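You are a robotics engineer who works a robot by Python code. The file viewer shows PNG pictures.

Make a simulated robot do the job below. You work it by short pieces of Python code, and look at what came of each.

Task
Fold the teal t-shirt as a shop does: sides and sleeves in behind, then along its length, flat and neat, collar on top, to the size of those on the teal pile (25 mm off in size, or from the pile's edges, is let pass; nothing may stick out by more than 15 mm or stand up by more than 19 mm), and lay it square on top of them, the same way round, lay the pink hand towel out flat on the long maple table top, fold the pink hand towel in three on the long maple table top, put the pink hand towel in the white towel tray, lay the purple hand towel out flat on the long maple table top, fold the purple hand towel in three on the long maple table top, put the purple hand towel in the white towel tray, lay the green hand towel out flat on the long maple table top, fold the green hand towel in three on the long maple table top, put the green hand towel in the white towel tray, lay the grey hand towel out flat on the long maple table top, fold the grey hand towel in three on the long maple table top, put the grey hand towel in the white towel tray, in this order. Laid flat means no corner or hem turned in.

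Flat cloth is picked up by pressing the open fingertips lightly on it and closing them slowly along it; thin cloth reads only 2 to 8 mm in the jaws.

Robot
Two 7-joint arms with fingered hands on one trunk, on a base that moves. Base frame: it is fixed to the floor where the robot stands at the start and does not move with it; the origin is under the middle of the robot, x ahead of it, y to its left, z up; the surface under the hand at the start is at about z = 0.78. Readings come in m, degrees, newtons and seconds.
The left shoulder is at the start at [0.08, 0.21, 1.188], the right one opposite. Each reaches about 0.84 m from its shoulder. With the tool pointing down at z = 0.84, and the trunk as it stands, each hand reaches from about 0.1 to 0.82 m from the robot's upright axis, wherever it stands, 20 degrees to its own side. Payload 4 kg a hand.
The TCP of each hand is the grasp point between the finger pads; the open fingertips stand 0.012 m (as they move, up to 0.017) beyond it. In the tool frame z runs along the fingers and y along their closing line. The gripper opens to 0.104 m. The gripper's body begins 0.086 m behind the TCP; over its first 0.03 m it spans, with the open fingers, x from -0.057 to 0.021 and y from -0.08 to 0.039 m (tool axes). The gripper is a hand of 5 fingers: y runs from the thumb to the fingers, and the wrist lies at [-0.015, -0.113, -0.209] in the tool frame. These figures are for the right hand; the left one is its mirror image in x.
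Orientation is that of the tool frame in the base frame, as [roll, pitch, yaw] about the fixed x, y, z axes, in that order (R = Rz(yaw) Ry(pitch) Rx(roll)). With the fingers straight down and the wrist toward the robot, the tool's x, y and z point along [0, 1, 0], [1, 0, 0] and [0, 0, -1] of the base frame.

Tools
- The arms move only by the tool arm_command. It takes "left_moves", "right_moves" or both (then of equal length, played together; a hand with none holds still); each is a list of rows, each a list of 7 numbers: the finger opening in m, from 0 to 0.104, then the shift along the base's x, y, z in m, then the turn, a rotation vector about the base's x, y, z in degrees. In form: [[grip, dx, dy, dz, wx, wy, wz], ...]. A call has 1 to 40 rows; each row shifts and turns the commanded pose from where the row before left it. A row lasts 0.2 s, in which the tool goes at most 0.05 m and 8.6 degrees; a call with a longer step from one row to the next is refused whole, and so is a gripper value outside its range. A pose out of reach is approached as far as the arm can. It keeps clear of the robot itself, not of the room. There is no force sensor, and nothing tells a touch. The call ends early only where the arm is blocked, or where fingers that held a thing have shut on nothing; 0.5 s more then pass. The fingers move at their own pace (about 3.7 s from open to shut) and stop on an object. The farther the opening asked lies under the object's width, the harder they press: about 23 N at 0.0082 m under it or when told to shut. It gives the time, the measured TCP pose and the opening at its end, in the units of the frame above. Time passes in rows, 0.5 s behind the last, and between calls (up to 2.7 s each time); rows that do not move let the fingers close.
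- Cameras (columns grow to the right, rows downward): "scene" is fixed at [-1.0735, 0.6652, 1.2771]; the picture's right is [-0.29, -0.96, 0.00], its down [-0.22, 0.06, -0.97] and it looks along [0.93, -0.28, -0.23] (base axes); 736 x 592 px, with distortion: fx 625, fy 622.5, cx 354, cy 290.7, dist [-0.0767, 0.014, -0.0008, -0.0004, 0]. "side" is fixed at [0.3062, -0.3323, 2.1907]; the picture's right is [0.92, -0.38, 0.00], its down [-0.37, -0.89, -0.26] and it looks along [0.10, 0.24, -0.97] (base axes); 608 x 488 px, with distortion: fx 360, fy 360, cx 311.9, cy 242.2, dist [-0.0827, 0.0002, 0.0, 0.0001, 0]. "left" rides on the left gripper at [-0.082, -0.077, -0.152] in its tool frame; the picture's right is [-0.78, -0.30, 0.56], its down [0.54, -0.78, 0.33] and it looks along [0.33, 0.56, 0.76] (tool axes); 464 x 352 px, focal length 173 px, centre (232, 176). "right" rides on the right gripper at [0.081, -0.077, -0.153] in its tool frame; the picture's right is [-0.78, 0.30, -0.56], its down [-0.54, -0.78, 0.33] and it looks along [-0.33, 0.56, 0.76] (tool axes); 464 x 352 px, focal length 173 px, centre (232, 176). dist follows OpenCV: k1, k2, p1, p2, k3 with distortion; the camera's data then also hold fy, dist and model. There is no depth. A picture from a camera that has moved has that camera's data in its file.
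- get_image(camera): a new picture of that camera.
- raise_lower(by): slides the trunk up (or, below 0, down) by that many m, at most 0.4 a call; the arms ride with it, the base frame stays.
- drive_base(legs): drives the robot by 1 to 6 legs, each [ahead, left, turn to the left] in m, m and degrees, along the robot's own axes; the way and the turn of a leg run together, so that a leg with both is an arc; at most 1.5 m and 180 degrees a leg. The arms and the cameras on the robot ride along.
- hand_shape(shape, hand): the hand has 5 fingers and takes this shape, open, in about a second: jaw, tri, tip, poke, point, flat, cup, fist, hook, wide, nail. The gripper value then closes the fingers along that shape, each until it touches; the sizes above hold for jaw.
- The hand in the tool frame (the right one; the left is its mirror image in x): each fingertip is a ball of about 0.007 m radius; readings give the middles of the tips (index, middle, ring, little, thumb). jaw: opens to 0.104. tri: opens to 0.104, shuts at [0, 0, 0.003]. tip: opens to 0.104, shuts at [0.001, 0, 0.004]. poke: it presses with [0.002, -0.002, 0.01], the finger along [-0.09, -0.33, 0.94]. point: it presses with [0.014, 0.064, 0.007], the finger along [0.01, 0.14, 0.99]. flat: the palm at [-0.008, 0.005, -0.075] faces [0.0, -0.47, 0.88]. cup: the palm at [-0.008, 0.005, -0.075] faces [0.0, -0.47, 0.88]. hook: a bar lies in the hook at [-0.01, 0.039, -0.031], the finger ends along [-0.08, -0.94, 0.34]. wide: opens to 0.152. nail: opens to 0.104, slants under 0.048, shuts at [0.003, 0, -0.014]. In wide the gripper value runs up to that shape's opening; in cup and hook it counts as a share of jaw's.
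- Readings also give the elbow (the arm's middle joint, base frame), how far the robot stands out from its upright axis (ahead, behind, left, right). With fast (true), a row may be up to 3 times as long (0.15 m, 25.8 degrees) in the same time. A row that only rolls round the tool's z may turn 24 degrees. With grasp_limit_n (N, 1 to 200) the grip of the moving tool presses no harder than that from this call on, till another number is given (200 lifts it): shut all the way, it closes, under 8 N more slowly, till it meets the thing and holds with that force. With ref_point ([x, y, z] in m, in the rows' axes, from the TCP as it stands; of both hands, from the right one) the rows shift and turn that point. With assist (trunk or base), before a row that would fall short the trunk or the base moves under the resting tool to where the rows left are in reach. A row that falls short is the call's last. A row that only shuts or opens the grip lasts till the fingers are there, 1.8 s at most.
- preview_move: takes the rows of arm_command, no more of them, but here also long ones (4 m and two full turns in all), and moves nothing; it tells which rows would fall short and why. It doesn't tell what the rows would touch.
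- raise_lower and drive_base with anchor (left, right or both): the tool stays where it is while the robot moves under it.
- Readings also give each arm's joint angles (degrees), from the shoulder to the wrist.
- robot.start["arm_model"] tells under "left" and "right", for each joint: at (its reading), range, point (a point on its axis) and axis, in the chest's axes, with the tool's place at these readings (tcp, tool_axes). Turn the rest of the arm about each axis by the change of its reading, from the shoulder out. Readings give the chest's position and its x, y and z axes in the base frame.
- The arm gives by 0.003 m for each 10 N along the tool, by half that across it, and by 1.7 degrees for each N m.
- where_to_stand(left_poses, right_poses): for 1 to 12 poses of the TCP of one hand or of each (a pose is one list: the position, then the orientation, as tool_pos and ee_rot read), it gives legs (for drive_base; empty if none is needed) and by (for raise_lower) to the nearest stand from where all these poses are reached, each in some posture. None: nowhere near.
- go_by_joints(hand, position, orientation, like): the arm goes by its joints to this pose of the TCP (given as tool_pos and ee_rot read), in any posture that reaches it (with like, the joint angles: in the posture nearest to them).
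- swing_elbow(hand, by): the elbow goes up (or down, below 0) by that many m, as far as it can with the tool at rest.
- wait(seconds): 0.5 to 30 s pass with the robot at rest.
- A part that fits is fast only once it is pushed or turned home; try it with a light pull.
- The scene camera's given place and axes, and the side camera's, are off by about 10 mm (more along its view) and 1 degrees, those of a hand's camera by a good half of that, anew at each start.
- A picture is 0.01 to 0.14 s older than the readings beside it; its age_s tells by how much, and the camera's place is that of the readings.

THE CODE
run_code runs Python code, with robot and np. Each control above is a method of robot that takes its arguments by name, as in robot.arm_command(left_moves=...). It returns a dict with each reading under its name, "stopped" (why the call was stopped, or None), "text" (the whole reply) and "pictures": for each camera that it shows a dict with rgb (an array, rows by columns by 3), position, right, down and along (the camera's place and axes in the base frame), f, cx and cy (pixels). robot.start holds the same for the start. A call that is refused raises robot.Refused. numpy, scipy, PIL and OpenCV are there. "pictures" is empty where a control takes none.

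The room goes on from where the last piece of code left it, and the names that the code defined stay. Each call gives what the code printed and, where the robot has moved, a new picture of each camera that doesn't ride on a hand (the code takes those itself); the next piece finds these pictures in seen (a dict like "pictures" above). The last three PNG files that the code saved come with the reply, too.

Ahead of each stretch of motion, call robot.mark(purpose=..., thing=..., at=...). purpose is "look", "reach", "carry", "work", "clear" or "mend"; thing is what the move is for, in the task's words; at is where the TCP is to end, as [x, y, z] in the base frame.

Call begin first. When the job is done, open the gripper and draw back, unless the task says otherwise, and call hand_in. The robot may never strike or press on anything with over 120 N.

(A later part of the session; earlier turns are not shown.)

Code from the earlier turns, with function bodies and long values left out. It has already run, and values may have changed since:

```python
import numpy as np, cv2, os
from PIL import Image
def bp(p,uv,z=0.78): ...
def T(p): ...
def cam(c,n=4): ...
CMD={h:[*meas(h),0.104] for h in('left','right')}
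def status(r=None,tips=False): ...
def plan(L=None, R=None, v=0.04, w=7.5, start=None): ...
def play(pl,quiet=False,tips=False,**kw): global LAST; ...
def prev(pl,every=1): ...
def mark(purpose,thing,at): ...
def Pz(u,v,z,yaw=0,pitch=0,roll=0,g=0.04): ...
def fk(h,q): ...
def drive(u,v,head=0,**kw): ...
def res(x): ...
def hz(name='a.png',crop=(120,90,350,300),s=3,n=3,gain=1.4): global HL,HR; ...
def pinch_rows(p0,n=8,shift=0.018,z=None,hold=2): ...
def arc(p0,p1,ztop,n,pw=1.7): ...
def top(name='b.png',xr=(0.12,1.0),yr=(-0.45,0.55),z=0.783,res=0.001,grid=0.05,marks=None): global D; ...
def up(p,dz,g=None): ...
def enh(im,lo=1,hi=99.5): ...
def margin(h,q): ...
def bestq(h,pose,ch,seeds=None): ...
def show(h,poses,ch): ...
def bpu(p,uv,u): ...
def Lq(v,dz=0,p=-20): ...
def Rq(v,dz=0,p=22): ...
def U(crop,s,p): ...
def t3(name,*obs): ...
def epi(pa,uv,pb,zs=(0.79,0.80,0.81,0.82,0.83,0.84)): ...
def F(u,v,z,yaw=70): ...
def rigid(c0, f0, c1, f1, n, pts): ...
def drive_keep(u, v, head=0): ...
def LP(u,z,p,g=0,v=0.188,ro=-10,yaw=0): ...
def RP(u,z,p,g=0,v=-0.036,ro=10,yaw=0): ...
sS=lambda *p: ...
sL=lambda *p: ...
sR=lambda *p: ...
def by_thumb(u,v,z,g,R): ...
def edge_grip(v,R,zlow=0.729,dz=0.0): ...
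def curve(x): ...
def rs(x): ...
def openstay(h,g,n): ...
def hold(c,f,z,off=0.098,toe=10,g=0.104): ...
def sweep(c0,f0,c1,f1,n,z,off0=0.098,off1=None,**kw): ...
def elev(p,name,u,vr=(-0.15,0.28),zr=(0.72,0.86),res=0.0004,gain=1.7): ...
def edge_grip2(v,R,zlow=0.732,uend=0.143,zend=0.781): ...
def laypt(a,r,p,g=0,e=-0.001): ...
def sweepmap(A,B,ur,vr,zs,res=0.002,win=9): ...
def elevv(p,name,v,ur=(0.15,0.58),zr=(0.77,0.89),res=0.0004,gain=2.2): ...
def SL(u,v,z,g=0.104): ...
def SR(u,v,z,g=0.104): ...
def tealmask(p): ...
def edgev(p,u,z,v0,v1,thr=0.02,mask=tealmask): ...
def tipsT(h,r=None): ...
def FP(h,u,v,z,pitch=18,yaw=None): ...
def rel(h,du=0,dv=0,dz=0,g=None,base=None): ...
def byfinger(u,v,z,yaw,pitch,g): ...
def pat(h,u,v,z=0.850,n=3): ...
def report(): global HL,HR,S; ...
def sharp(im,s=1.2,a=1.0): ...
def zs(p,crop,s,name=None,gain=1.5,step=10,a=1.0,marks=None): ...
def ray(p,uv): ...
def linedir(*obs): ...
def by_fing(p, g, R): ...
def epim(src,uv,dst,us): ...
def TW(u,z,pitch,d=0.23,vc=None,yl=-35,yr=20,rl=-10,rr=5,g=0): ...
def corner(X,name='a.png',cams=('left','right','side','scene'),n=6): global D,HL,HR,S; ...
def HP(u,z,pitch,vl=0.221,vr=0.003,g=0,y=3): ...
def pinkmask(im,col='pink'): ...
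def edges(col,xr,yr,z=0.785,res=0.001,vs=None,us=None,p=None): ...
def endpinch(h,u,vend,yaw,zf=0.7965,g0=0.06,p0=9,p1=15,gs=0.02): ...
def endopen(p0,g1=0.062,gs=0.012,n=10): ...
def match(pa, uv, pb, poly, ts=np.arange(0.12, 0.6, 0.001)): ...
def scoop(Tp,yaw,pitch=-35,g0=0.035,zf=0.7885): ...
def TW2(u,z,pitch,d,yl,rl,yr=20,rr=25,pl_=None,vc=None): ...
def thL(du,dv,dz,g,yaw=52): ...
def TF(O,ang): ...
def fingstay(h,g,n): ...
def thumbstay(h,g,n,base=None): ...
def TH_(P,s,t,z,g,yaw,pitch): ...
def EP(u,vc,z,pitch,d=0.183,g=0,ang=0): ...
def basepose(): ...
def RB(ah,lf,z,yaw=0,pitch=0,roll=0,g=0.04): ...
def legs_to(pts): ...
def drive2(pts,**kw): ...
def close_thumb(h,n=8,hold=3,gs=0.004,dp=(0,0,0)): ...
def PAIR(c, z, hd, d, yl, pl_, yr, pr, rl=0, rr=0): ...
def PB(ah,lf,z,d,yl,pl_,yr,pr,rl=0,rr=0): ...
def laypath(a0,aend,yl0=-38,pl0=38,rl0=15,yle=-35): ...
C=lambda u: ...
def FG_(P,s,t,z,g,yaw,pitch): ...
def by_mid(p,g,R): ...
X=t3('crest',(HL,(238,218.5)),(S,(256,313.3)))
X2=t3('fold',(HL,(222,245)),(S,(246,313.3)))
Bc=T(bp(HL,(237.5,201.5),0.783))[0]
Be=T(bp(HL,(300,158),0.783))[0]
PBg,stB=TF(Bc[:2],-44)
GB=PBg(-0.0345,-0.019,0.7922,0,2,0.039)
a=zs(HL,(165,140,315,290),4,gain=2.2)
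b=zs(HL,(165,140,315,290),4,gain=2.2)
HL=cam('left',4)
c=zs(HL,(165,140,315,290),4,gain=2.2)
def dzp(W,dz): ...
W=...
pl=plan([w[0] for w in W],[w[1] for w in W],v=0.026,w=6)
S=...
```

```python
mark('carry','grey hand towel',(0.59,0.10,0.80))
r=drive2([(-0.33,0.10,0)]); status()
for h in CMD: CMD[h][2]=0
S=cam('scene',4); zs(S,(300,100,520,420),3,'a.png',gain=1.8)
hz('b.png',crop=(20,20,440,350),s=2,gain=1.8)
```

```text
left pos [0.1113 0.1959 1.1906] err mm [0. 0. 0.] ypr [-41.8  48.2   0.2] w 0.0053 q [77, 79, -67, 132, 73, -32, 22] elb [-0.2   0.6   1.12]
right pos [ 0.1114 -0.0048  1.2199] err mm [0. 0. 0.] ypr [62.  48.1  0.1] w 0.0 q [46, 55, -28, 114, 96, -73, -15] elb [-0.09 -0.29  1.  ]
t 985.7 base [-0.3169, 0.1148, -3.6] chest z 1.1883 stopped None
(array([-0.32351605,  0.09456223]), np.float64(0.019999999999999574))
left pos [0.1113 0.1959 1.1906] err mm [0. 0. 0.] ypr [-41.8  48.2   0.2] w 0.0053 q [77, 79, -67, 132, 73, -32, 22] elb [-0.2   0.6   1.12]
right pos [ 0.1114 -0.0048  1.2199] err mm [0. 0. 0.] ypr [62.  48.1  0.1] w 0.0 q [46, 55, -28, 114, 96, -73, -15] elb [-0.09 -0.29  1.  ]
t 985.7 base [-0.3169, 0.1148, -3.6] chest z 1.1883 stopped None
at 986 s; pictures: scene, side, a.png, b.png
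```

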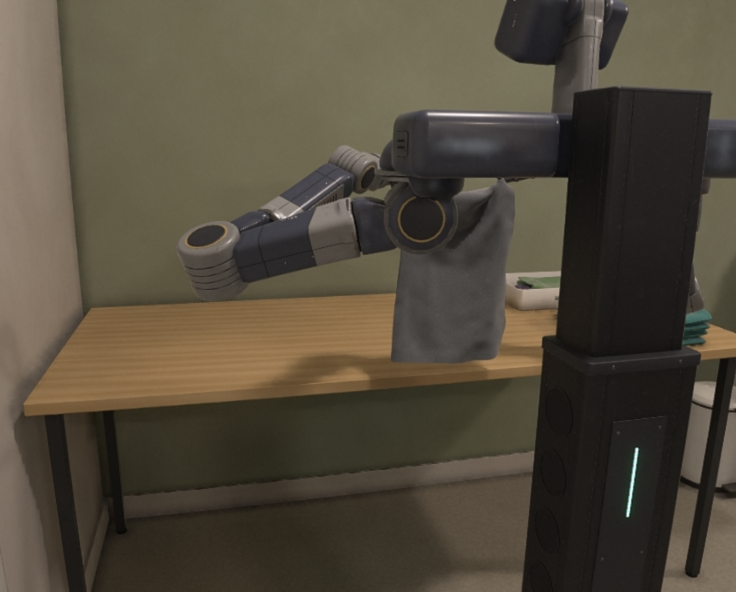

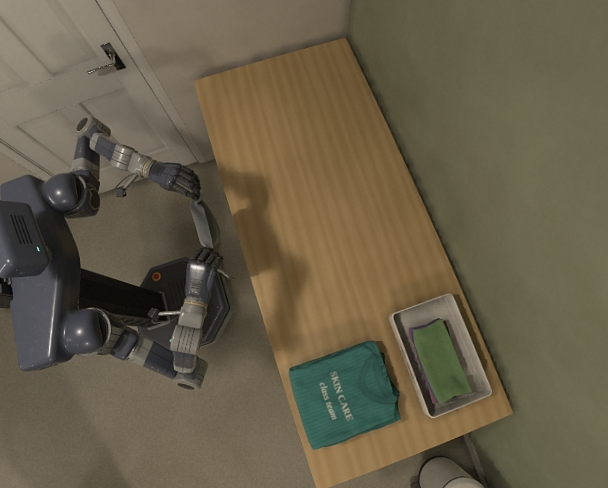

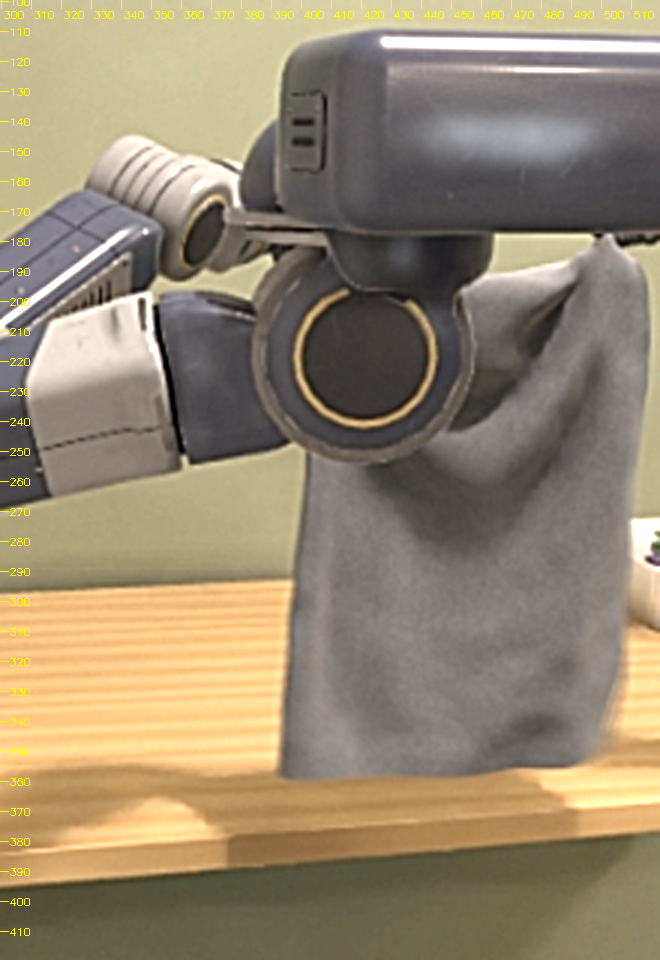

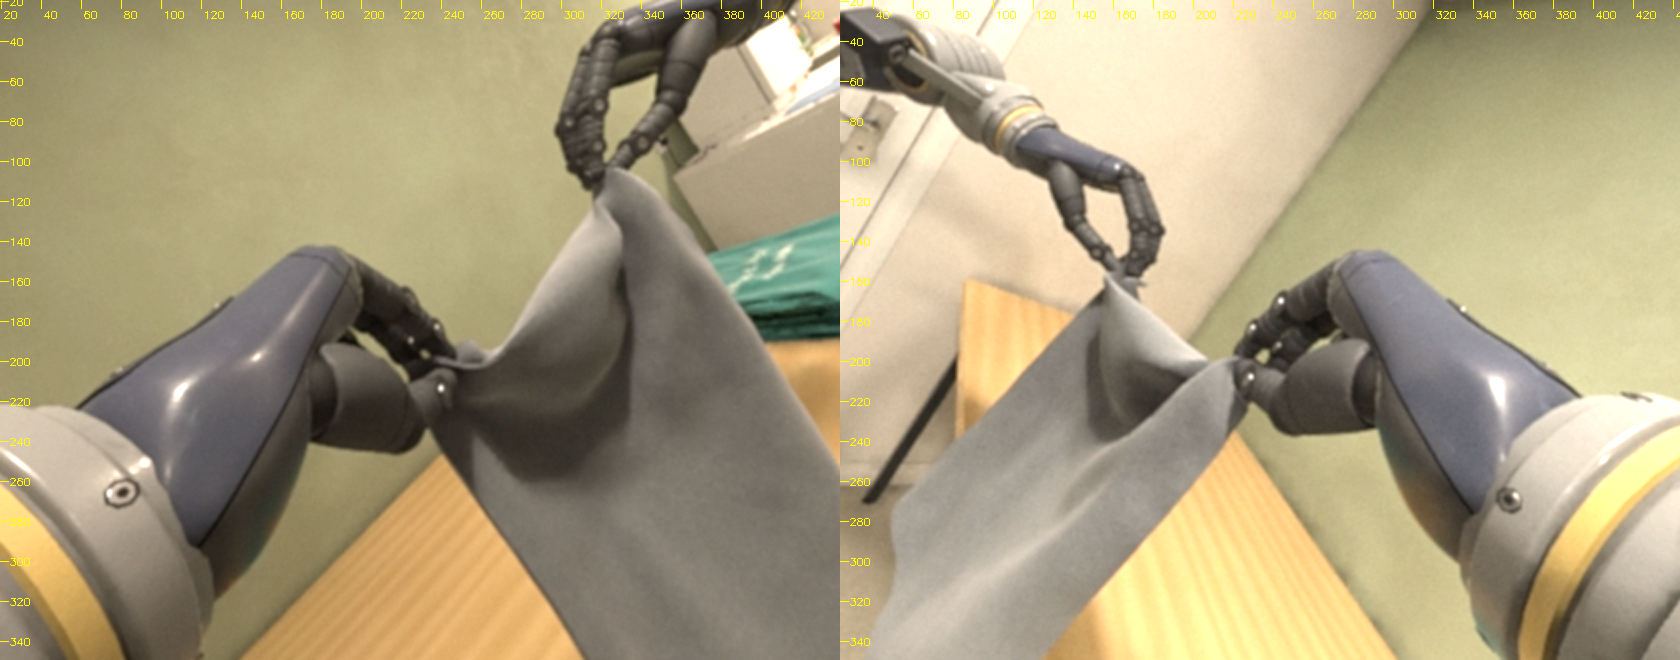

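```python
def PL(u,z,d,yl,yr,pt,dz,du,vc=0.096):
    return Pz(u-du/2,vc+d/2,z-dz/2,yl,pt,0,0),Pz(u+du/2,vc-d/2,z+dz/2,yr,pt,0,0)
W=[PL(0.095,1.10,0.203,-35,63,38,0.03,0),PL(0.115,0.95,0.205,-22,66,22,0.03,0),PL(0.19,0.865,0.206,-12,68,12,0.015,0.022),PL(0.325,0.835,0.207,-8,68,8,0.0,0.03)]
pl=plan([w[0] for w in W],[w[1] for w in W],v=[0.025,0.03,0.027,0.025],w=6)
if 'every row' in prev(pl)['text']:
    play(pl,tips=True)
    S=cam('scene',4); zs(S,(340,260,540,500),4,'a.png',gain=1.8)
    hz('b.png',crop=(20,20,440,350),s=2,gain=1.8)
    top('c.png',(0.05,0.5),(-0.2,0.4),0.785,0.0006)
```

```text
22 rows, every 1 : every row is in reach
left fingertips at the last pose, as now bent (base frame): [[0.334, 0.17, 0.832], [0.335, 0.188, 0.832], [0.331, 0.205, 0.835], [0.335, 0.221, 0.848], [0.319, 0.178, 0.835]]
right fingertips at the last pose, as now bent (base frame): [[0.338, -0.013, 0.832], [0.353, -0.028, 0.833], [0.365, -0.039, 0.834], [0.379, -0.045, 0.848], [0.335, -0.028, 0.834]]
left pos [0.3104 0.1999 0.8339] err mm [ 0.4  0.4 -1.1] ypr [-8.1  8.1 -0.2] w 0.0046 q [30, 54, -78, 76, 24, -54, 42] elb [-0.05  0.44  1.01]
   tips [[-0.0066, 0.0113, 0.0046], [0.0112, 0.0107, 0.0038], [0.0268, 0.0036, 0.0004], [0.0426, 0.0061, -0.0123], [-0.0001, -0.0042, 0.0011]] low z [0.824  0.8246 0.8269 0.8398 0.8252]
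right pos [ 0.3408 -0.0068  0.8339] err mm [ 0.8  0.7 -1.1] ypr [68.   8.3  0.1] w 0.0 q [15, 62, -44, 31, 81, -67, -72] elb [ 0.   -0.19  1.03]
   tips [[0.0077, 0.0123, 0.0047], [-0.0116, 0.0063, 0.0029], [-0.0278, 0.0022, 0.0011], [-0.0433, 0.0042, -0.0122], [0.0041, -0.0011, 0.0013]] low z [0.824  0.8249 0.8261 0.8395 0.8255]
t 994.4 base [-0.317, 0.1147, -3.6] chest z 1.1883 stopped None
at 996 s; pictures: scene, side, a.png, b.png, c.png
```

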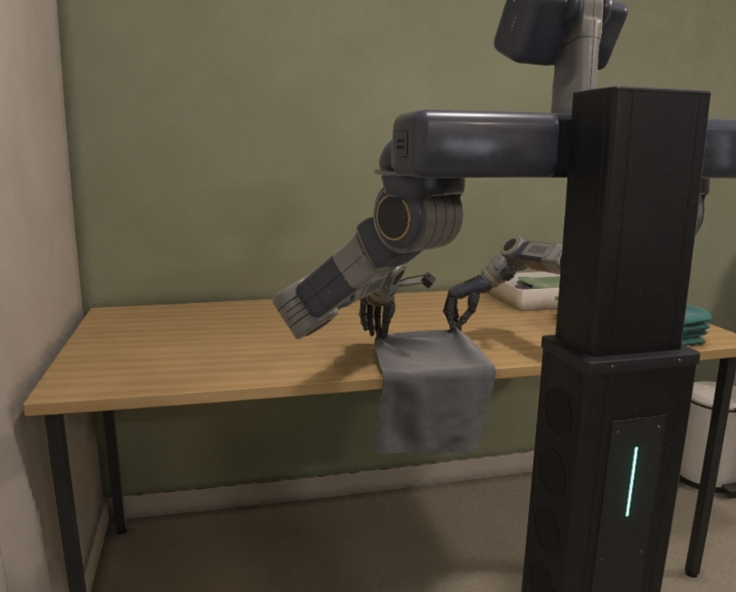

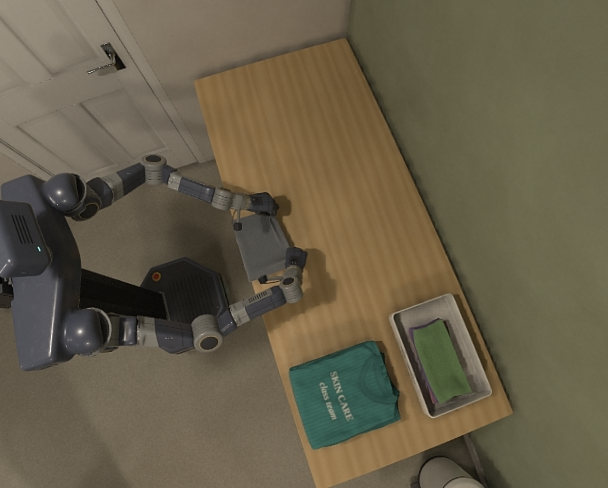

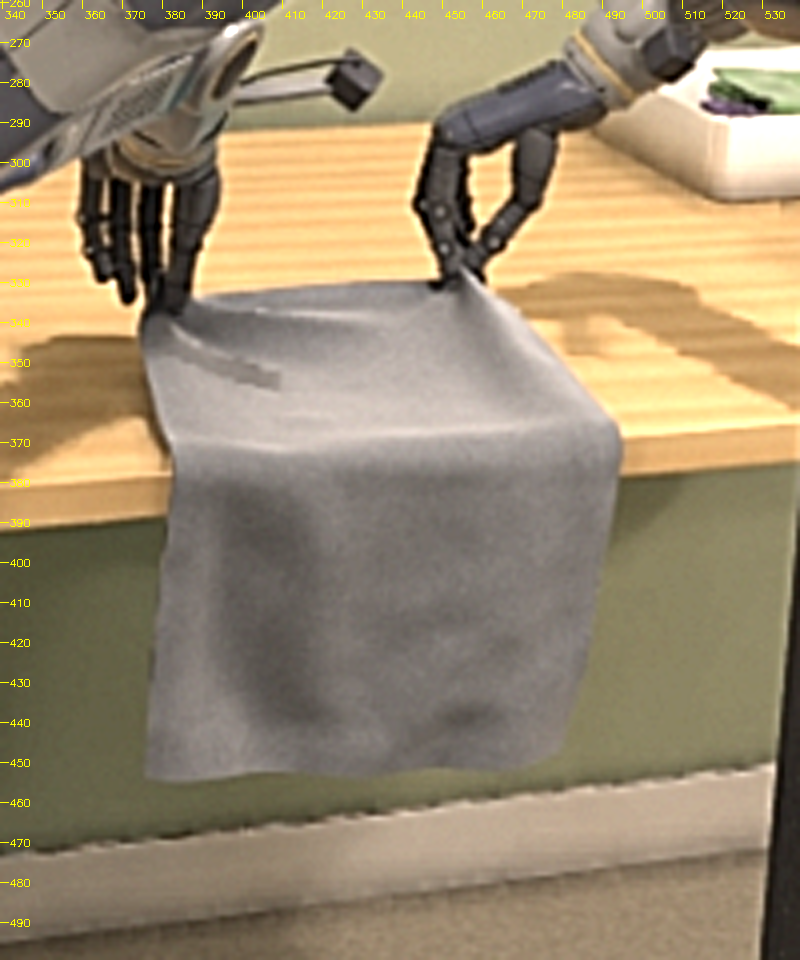

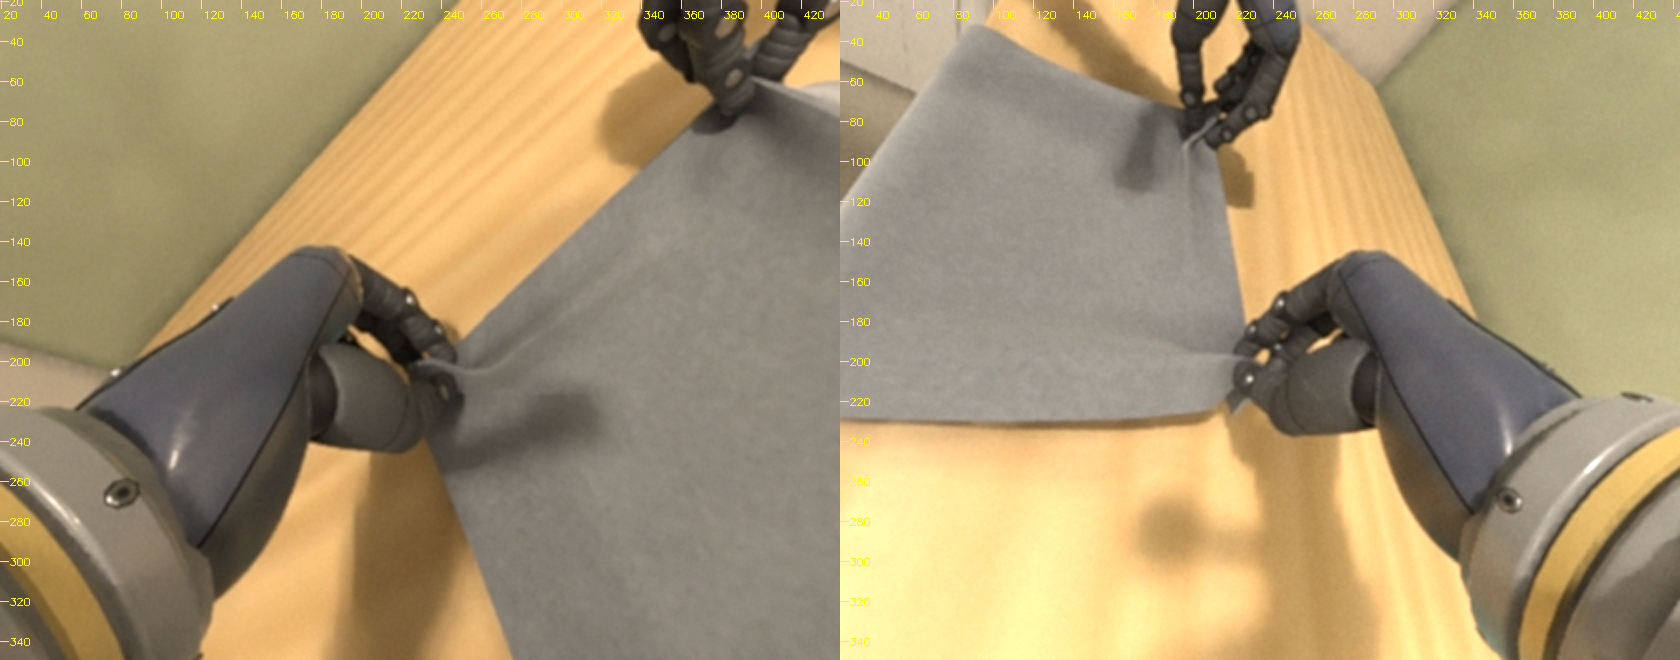

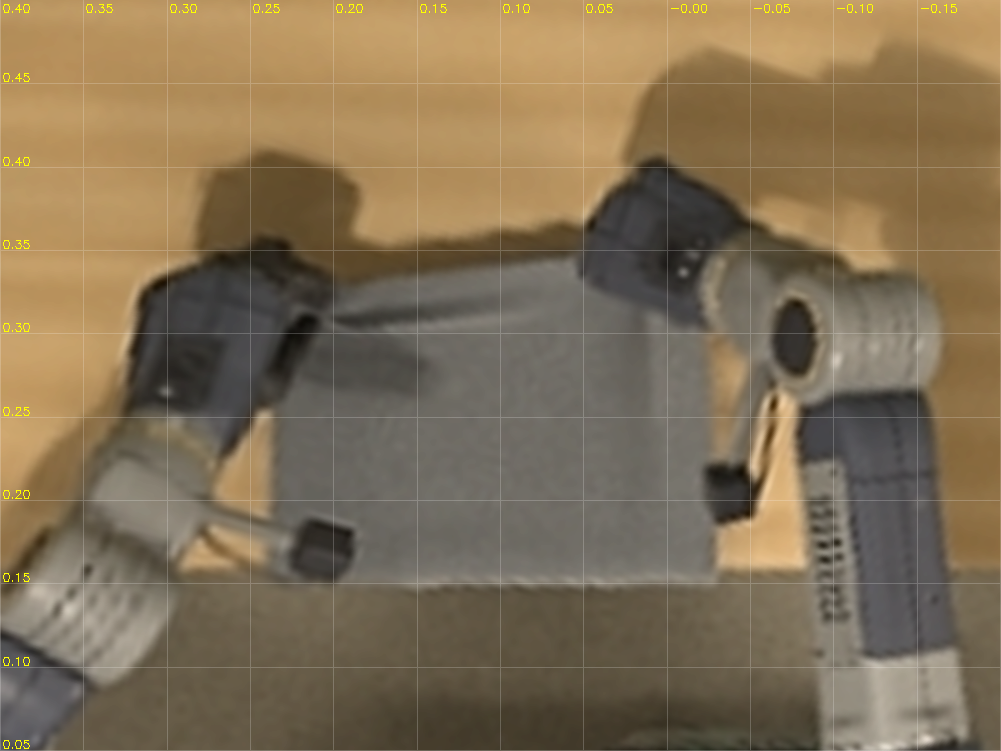

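```python
r=drive(-0.08,0.095)
for h in CMD: CMD[h][2]=0
hz('b.png',crop=(20,20,440,350),s=2,gain=1.8)
top('c.png',(0.10,0.72),(-0.2,0.4),0.785,0.0006)
```

```text
left pos [0.5554 0.2019 0.8344] err mm [0. 0. 0.] ypr [-8.   8.2 -0.2] w 0.0046 q [30, 54, -78, 76, 24, -54, 42] elb [0.2  0.45 1.01]
right pos [ 0.5862 -0.0049  0.8348] err mm [0. 0. 0.] ypr [68.1  8.3 -0. ] w 0.0 q [15, 62, -44, 31, 81, -67, -72] elb [ 0.25 -0.19  1.03]
t 999.1 base [-0.0762, 0.1049, -3.5] chest z 1.1883 stopped None
base T [-0.083  0.1    0.   ]
at 999 s; pictures: scene, side, b.png, c.png
```

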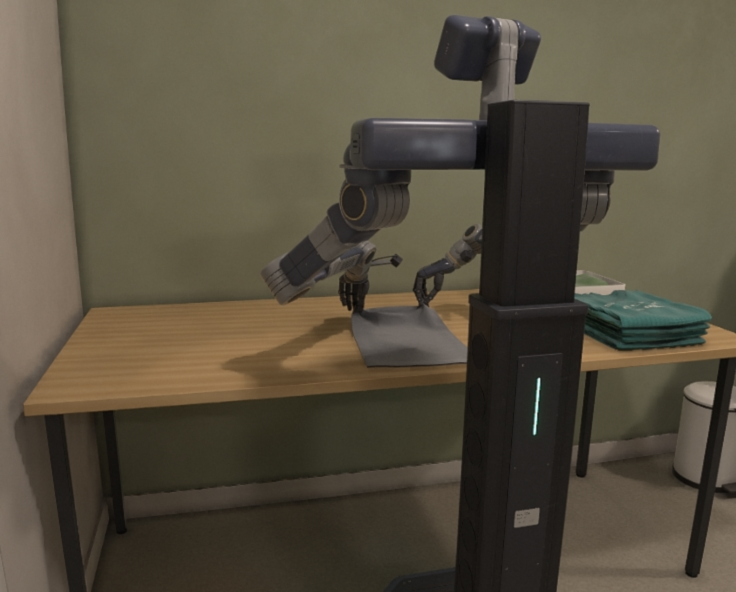

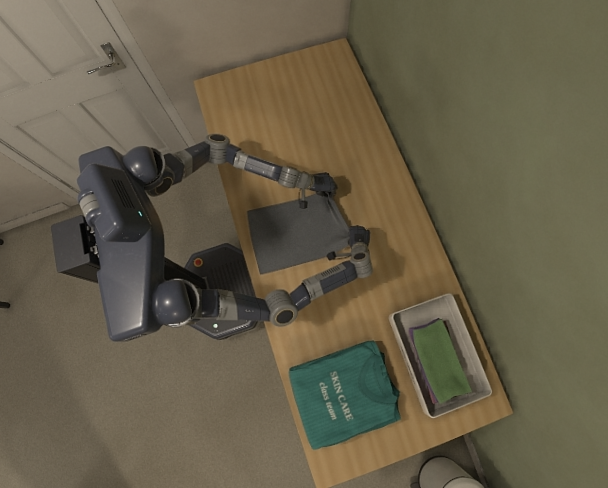

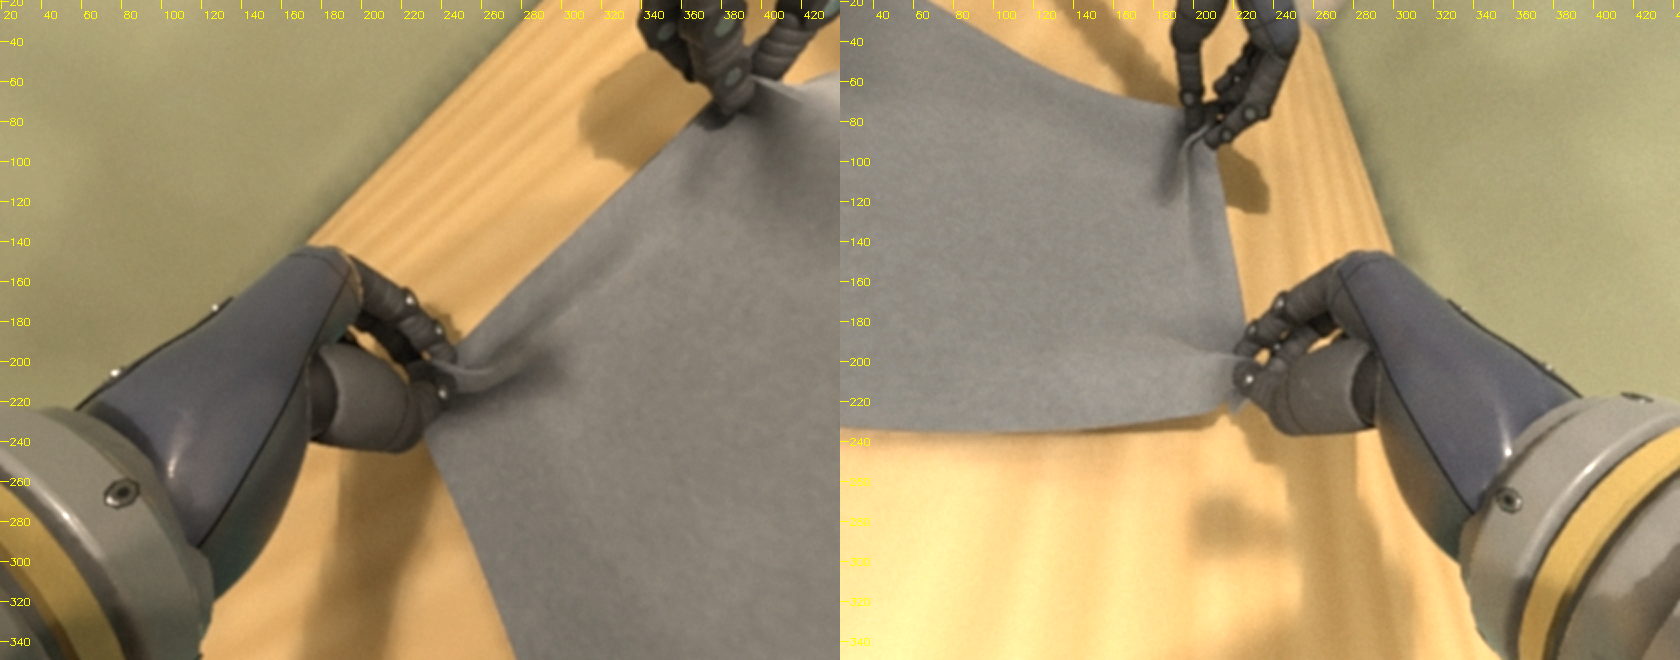

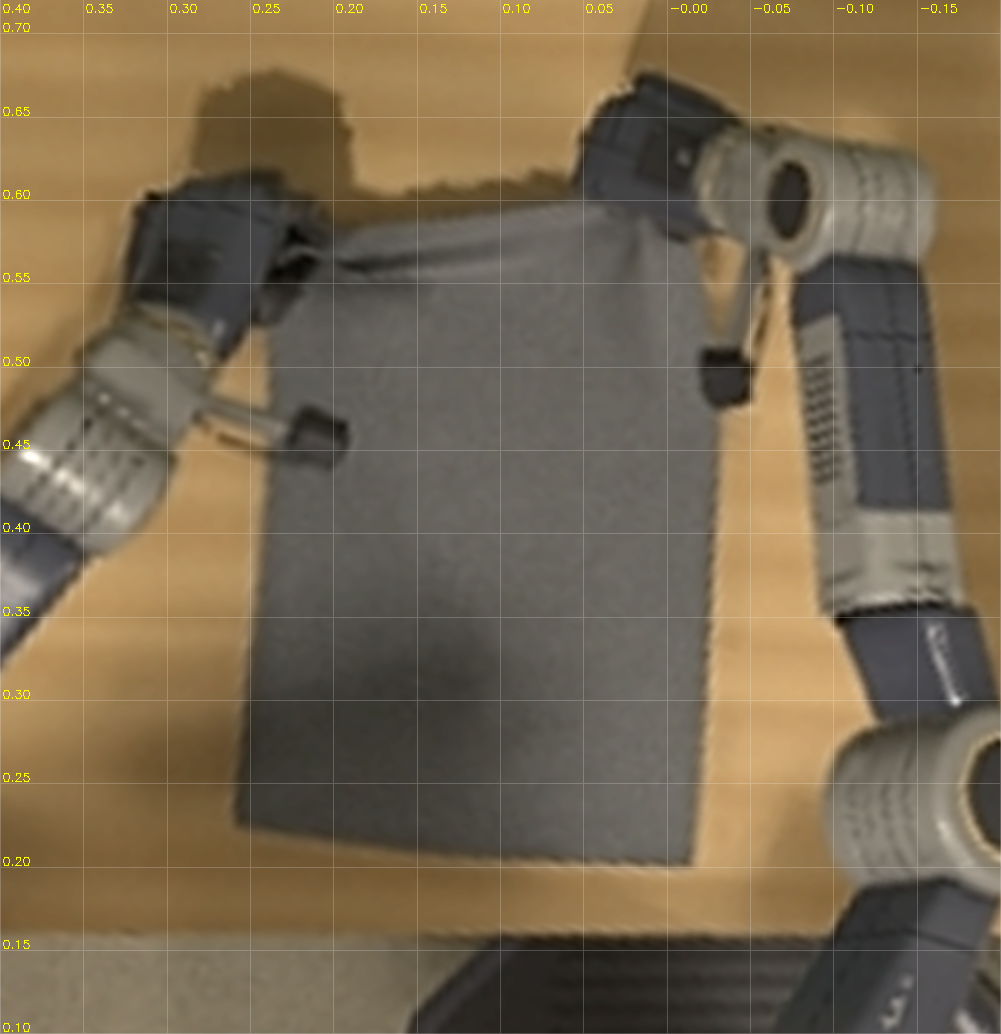

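```python
Ld=Pz(0.584,0.208,0.7945,-5,2,0,0); Rdn=Pz(0.598,0.0,0.7945,70,2,0,0)
pl=plan([Pz(0.574,0.205,0.81,-6,4,0,0),Ld],[Pz(0.594,-0.002,0.81,69,4,0,0),Rdn],v=[0.012,0.007])
n=9
Lo=[(Ld[0]+np.array([0.996,-0.087,0])*0.021*(i+1)/n+[0,0,-0.0005],Ld[1],0.042*(i+1)/n) for i in range(n)]
Ro=[(Rdn[0]+np.array([0.15,-0.99,0])*0.021*(i+1)/n+[0,0,-0.0005],Rdn[1],0.042*(i+1)/n) for i in range(n)]
r=prev({'left':pl['left']+Lo,'right':pl['right']+Ro})
if 'every row' in r['text']:
    play(pl)
    hz('a.png',crop=(150,130,340,310),s=4.5,gain=2.0)
    mark('clear','grey hand towel',(0.6,0.1,0.86))
    play({'left':Lo+[Lo[-1]],'right':Ro+[Ro[-1]]},tips=True)
    hz('b.png',crop=(150,130,340,310),s=4.5,gain=2.0)
```

```text
15 rows, every 1 : every row is in reach
left fingertips at the last pose, as now bent (base frame): [[0.628, 0.159, 0.791], [0.629, 0.177, 0.791], [0.625, 0.194, 0.795], [0.629, 0.209, 0.807], [0.613, 0.167, 0.794]]
right fingertips at the last pose, as now bent (base frame): [[0.596, -0.043, 0.79], [0.611, -0.057, 0.792], [0.625, -0.068, 0.793], [0.639, -0.072, 0.806], [0.594, -0.057, 0.793]]
left pos [0.5838 0.2074 0.7967] err mm [-0.2 -0.6  2.2] ypr [-5.   2.4  0.1] w 0.0042 q [21, 56, -74, 59, 30, -52, 39] elb [0.22 0.41 1.02]
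right pos [5.993e-01 6.000e-04 7.962e-01] err mm [1.3 0.6 1.7] ypr [69.7  2.3  0.1] w 0.0 q [2, 70, -42, 4, 82, -64, -85] elb [ 0.28 -0.14  1.07]
t 1000.7 base [-0.0762, 0.1049, -3.5] chest z 1.1885 stopped None
left pos [0.6044 0.2063 0.795 ] err mm [-0.5  0.1  1. ] ypr [-5.   1.9  0.1] w 0.0283 q [17, 59, -72, 52, 33, -49, 36] elb [0.24 0.4  1.03]
   tips [[-0.0064, 0.02, 0.0048], [0.0105, 0.0202, 0.0041], [0.0275, 0.016, 0.0001], [0.0431, 0.0181, -0.0111], [-0.0011, -0.0214, 0.0016]] low z [0.7839 0.7846 0.7885 0.7998 0.7857]
right pos [ 0.6008 -0.02    0.7946] err mm [-0.4  0.8  0.6] ypr [69.7  2.2 -0.4] w 0.0266 q [4, 70, -42, 5, 82, -65, -86] elb [ 0.28 -0.15  1.07]
   tips [[0.0061, 0.0195, 0.0044], [-0.0114, 0.0198, 0.0039], [-0.0284, 0.016, -0.0001], [-0.042, 0.0167, -0.0124], [-0.0002, -0.0199, 0.0023]] low z [0.7839 0.7845 0.7885 0.8009 0.7845]
t 1003.8 base [-0.0761, 0.1049, -3.5] chest z 1.1883 stopped None
at 1004 s; pictures: scene, side, a.png, b.png
```

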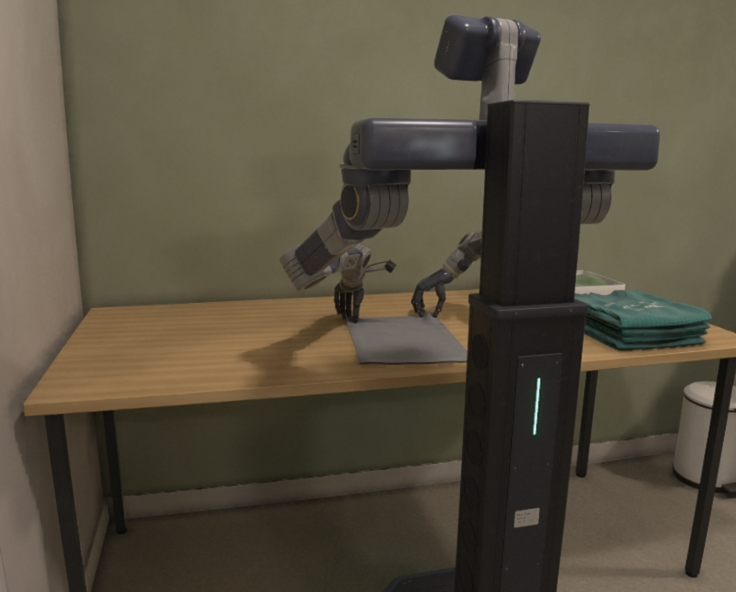

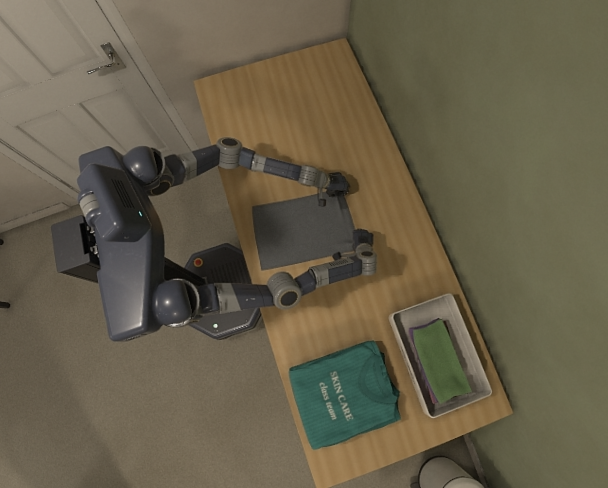

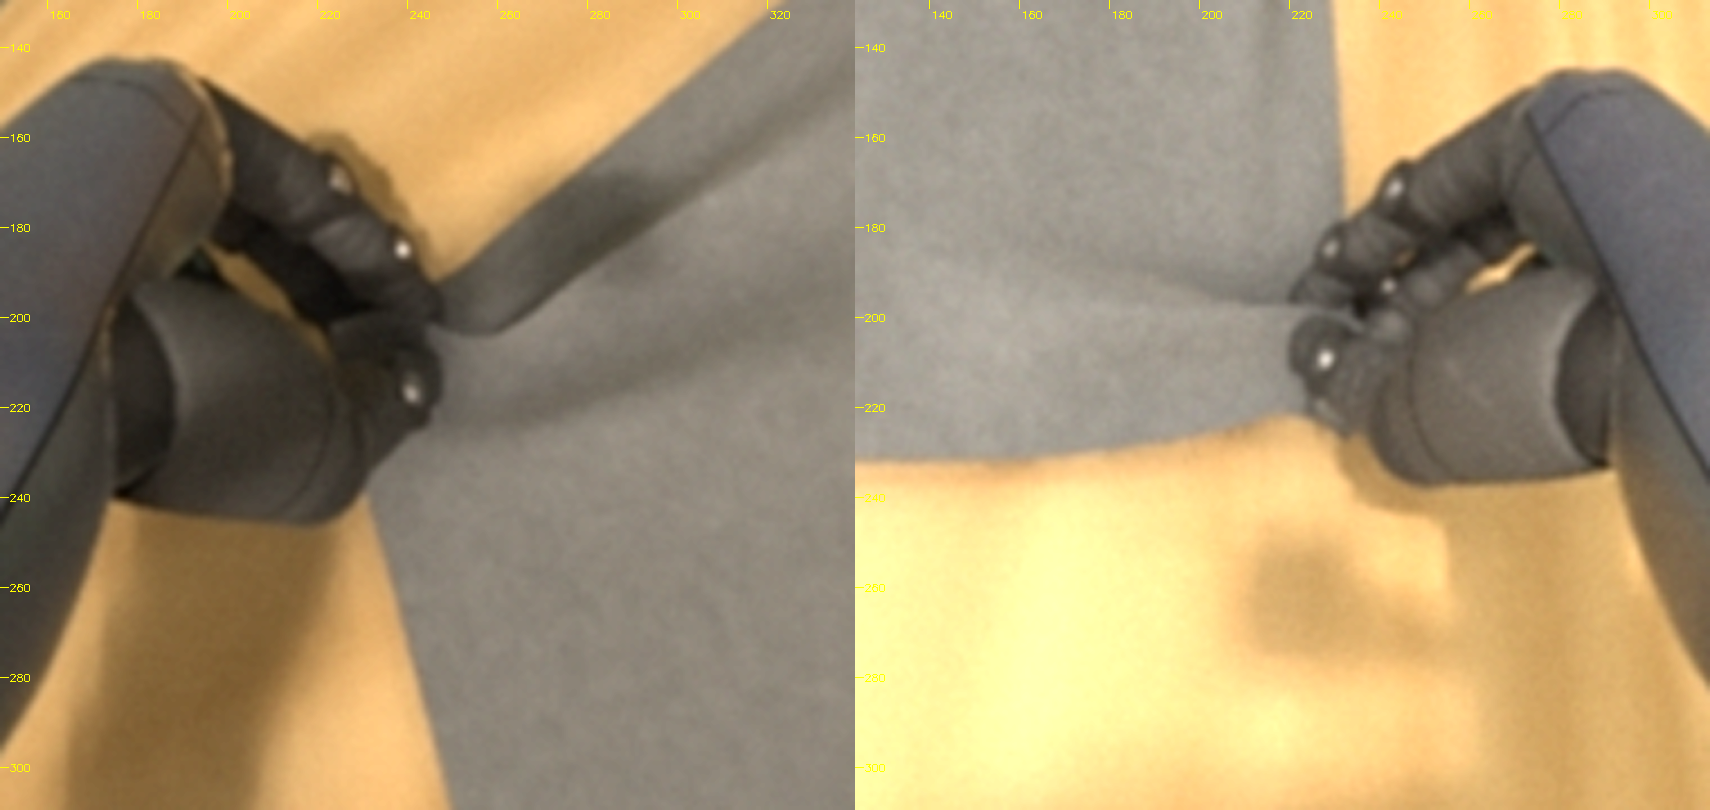

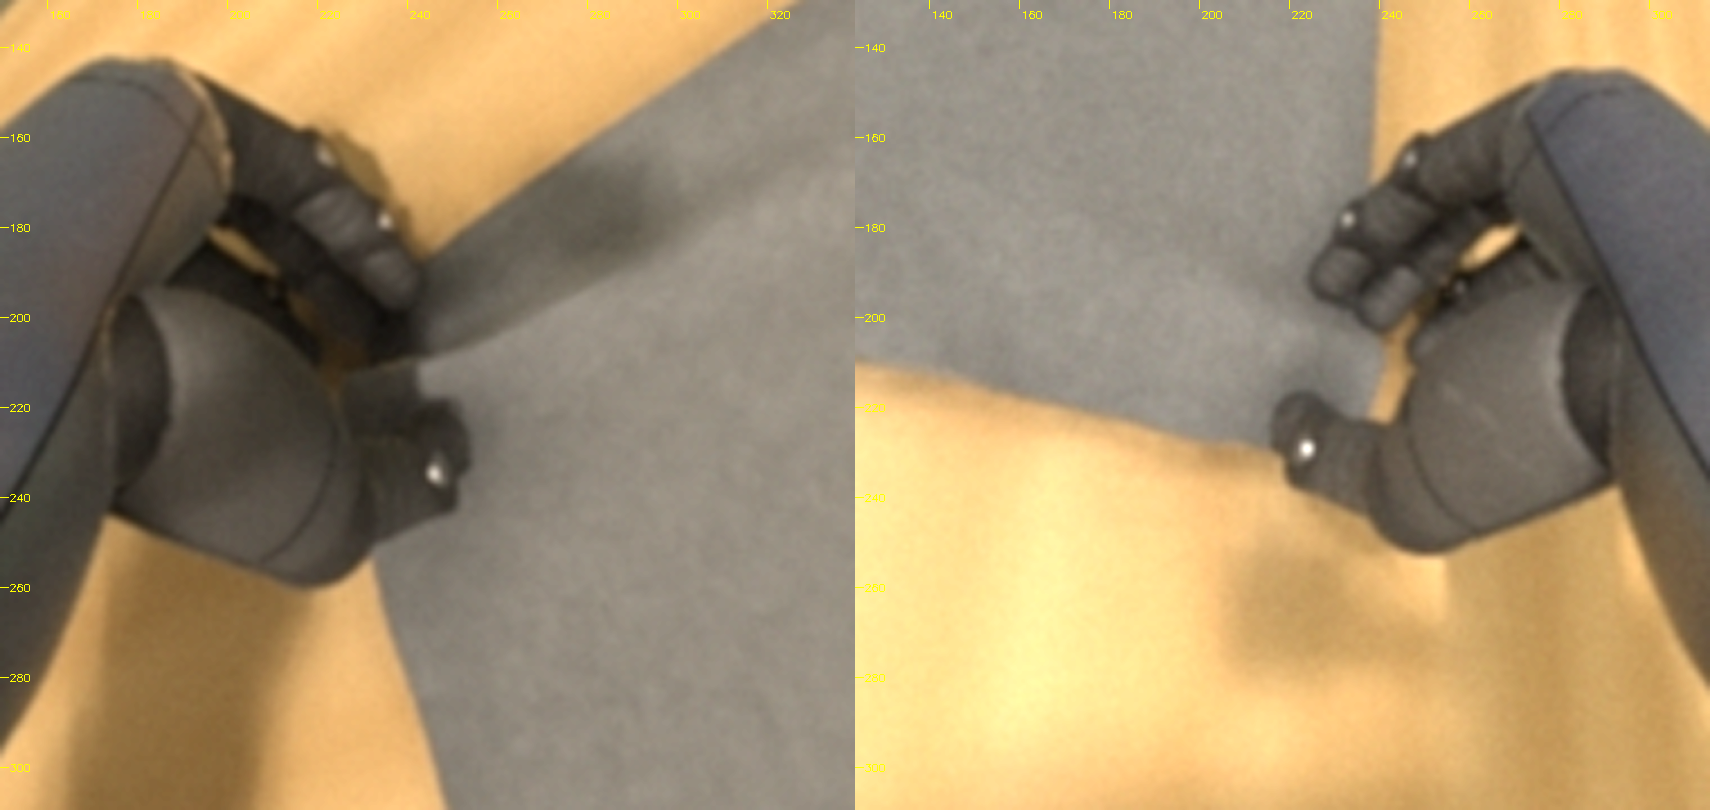

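```python
n=4
Lo=[(CMD['left'][0]+np.array([0.996,-0.087,0])*0.008*(i+1)/n,Ld[1],0.042+0.008*(i+1)/n) for i in range(n)]
Ro=[(CMD['right'][0]+np.array([0.0,-1,0])*0.004*(i+1)/n,Rdn[1],0.042+0.004*(i+1)/n) for i in range(n)]
play({'left':Lo,'right':Ro},tips=True)
hz('b.png',crop=(150,130,340,310),s=4.5,gain=2.0)
top('c.png',(0.16,0.72),(-0.15,0.35),0.785,0.0006)
```

```text
left pos [0.6127 0.2057 0.7956] err mm [-0.1  0.2  1.6] ypr [-5.1  1.9  0.1] w 0.0518 q [16, 60, -72, 48, 34, -48, 34] elb [0.24 0.39 1.03]
   tips [[-0.0059, 0.0322, 0.0037], [0.0113, 0.0317, 0.0036], [0.0278, 0.0327, 0.0004], [0.0436, 0.0348, -0.0121], [-0.0006, -0.0351, 0.0028]] low z [0.786  0.7861 0.7893 0.8019 0.7846]
right pos [ 0.6003 -0.0232  0.795 ] err mm [-0.9  1.5  1. ] ypr [69.7  2.1 -0.4] w 0.0462 q [5, 70, -42, 5, 82, -65, -86] elb [ 0.27 -0.15  1.07]
   tips [[0.0062, 0.0298, 0.0042], [-0.0111, 0.0301, 0.0034], [-0.0285, 0.0317, -0.0003], [-0.0425, 0.0328, -0.0127], [0.0005, -0.0306, 0.0038]] low z [0.7849 0.7858 0.7897 0.8022 0.7831]
t 1005.1 base [-0.0761, 0.1049, -3.5] chest z 1.1884 stopped None
at 1005 s; pictures: scene, side, b.png, c.png
```

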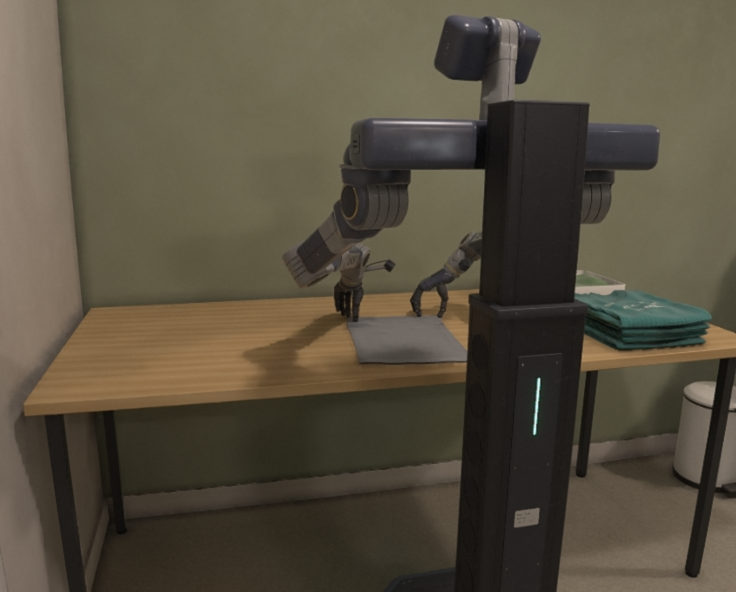

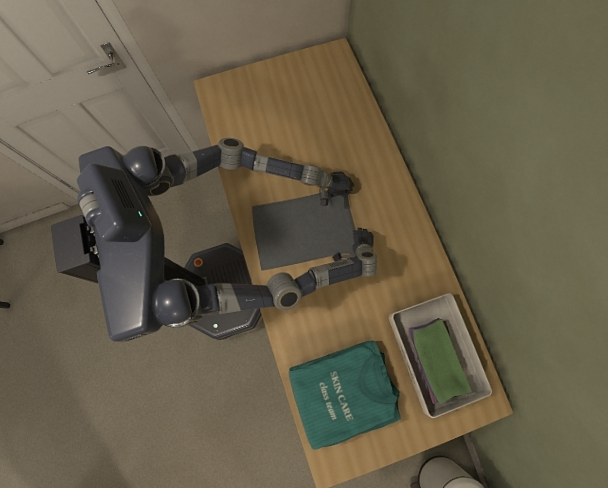

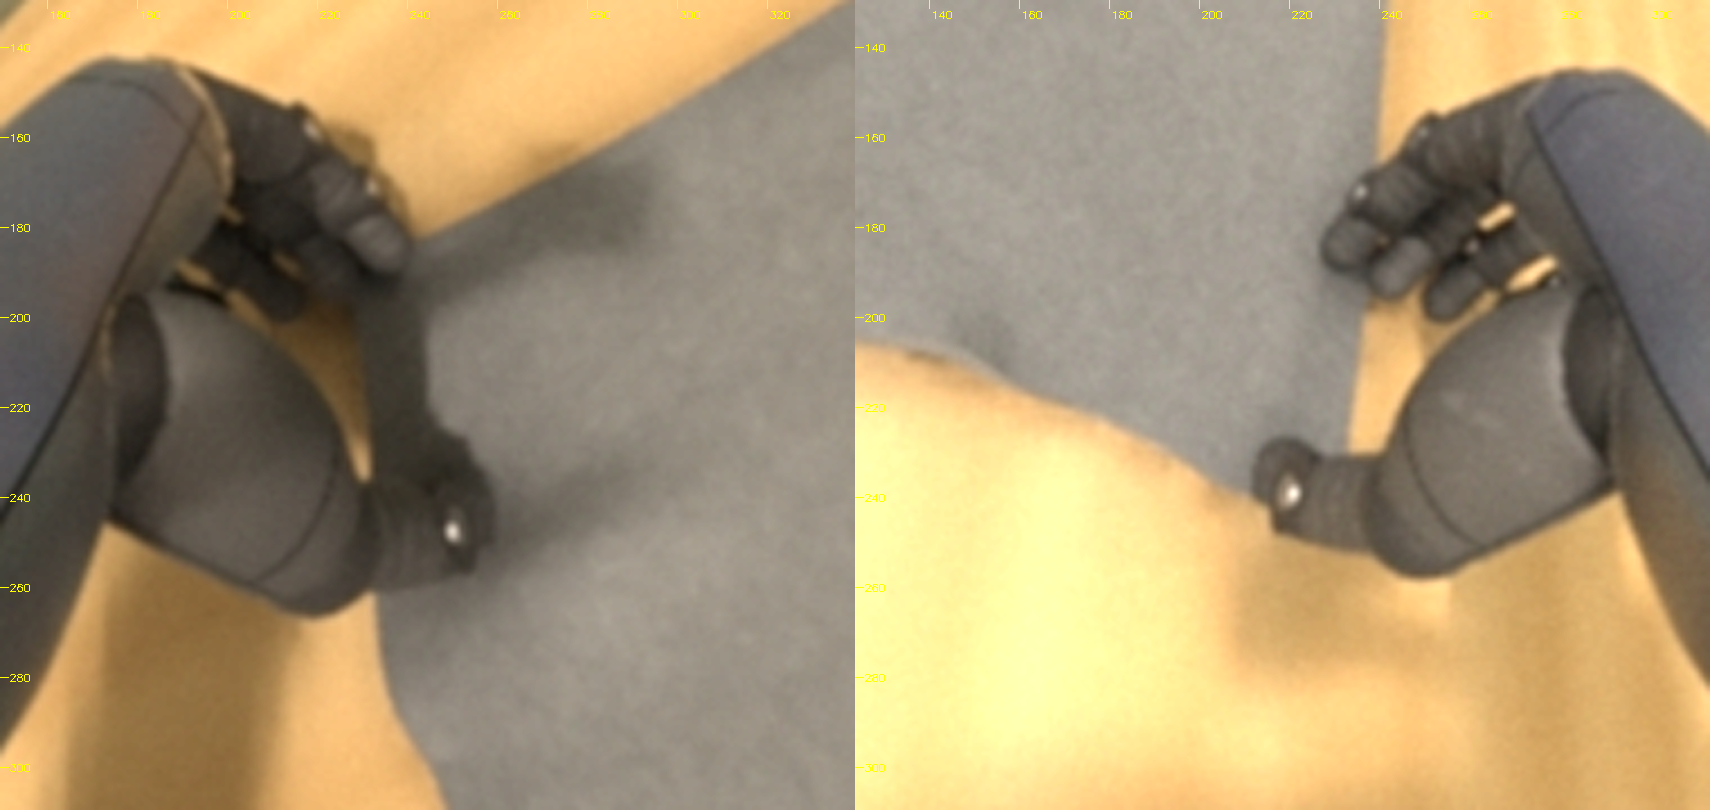

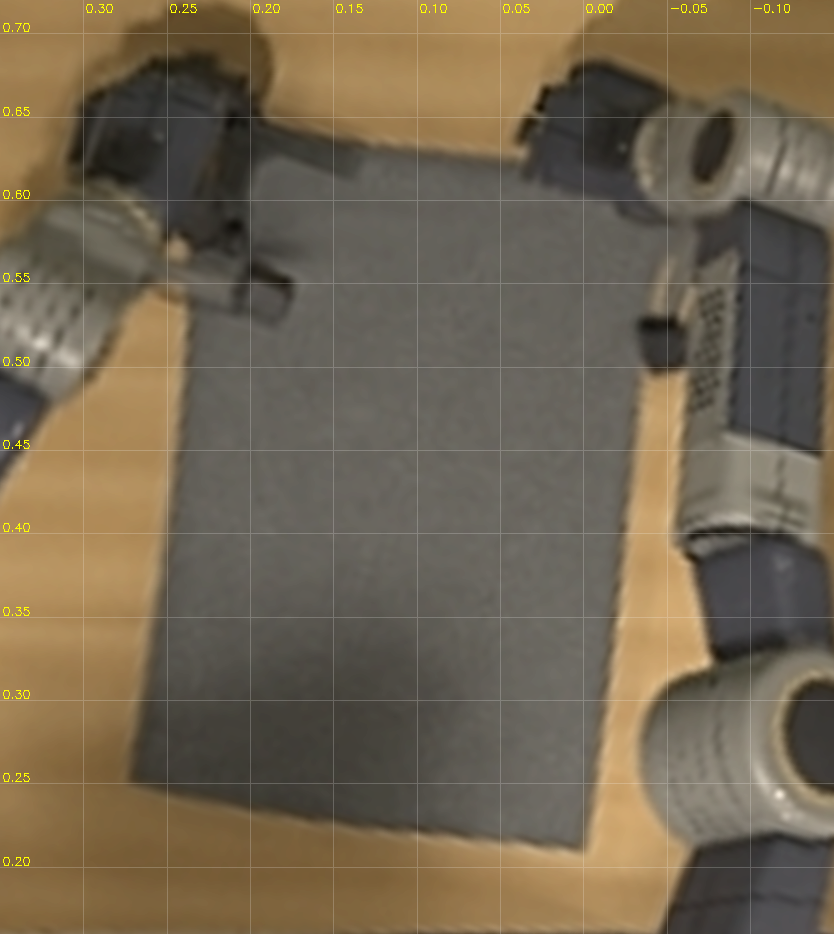

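```python
L=[rel('left',0,0,0.025),Pz(0.60,0.215,0.86,-7,3,0,0.048),Pz(0.585,0.215,0.89,-9,3,0,0.045)]
Rr=[rel('right',-0.004,0,0.025),Pz(0.575,-0.035,0.86,35,5,0,0.045),Pz(0.56,-0.025,0.89,-2,3,0,0.045)]
pl=plan(L,Rr,v=[0.013,0.03,0.03],w=8)
if 'every row' in prev(pl)['text']:
    play(pl)
    hz('b.png',crop=(100,60,440,350),s=2.6,gain=1.8)
    top('c.png',(0.16,0.72),(-0.15,0.35),0.785,0.0006)
    S=cam('scene',6); zs(S,(330,295,480,380),9,'a.png',gain=2.0)
```

```text
12 rows, every 1 : every row is in reach
left fingertips at the last pose, as now bent (base frame): [[0.627, 0.165, 0.889], [0.631, 0.181, 0.889], [0.635, 0.198, 0.893], [0.64, 0.212, 0.905], [0.563, 0.185, 0.886]]
right fingertips at the last pose, as now bent (base frame): [[0.587, -0.057, 0.888], [0.585, -0.074, 0.888], [0.584, -0.091, 0.892], [0.584, -0.106, 0.904], [0.526, -0.057, 0.886]]
left pos [0.5846 0.2156 0.8911] err mm [-0.4  0.6  1.1] ypr [-8.8  2.8  0.1] w 0.0462 q [25, 64, -71, 68, 39, -62, 32] elb [0.23 0.44 1.05]
right pos [ 0.5596 -0.0247  0.8903] err mm [-0.4  0.3  0.3] ypr [-1.9  3.1  0.2] w 0.0462 q [21, 52, -55, 76, 18, -74, 37] elb [ 0.21 -0.21  0.99]
t 1008.0 base [-0.0762, 0.1049, -3.5] chest z 1.1886 stopped None
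at 1008 s; pictures: scene, side, b.png, c.png, a.png
```

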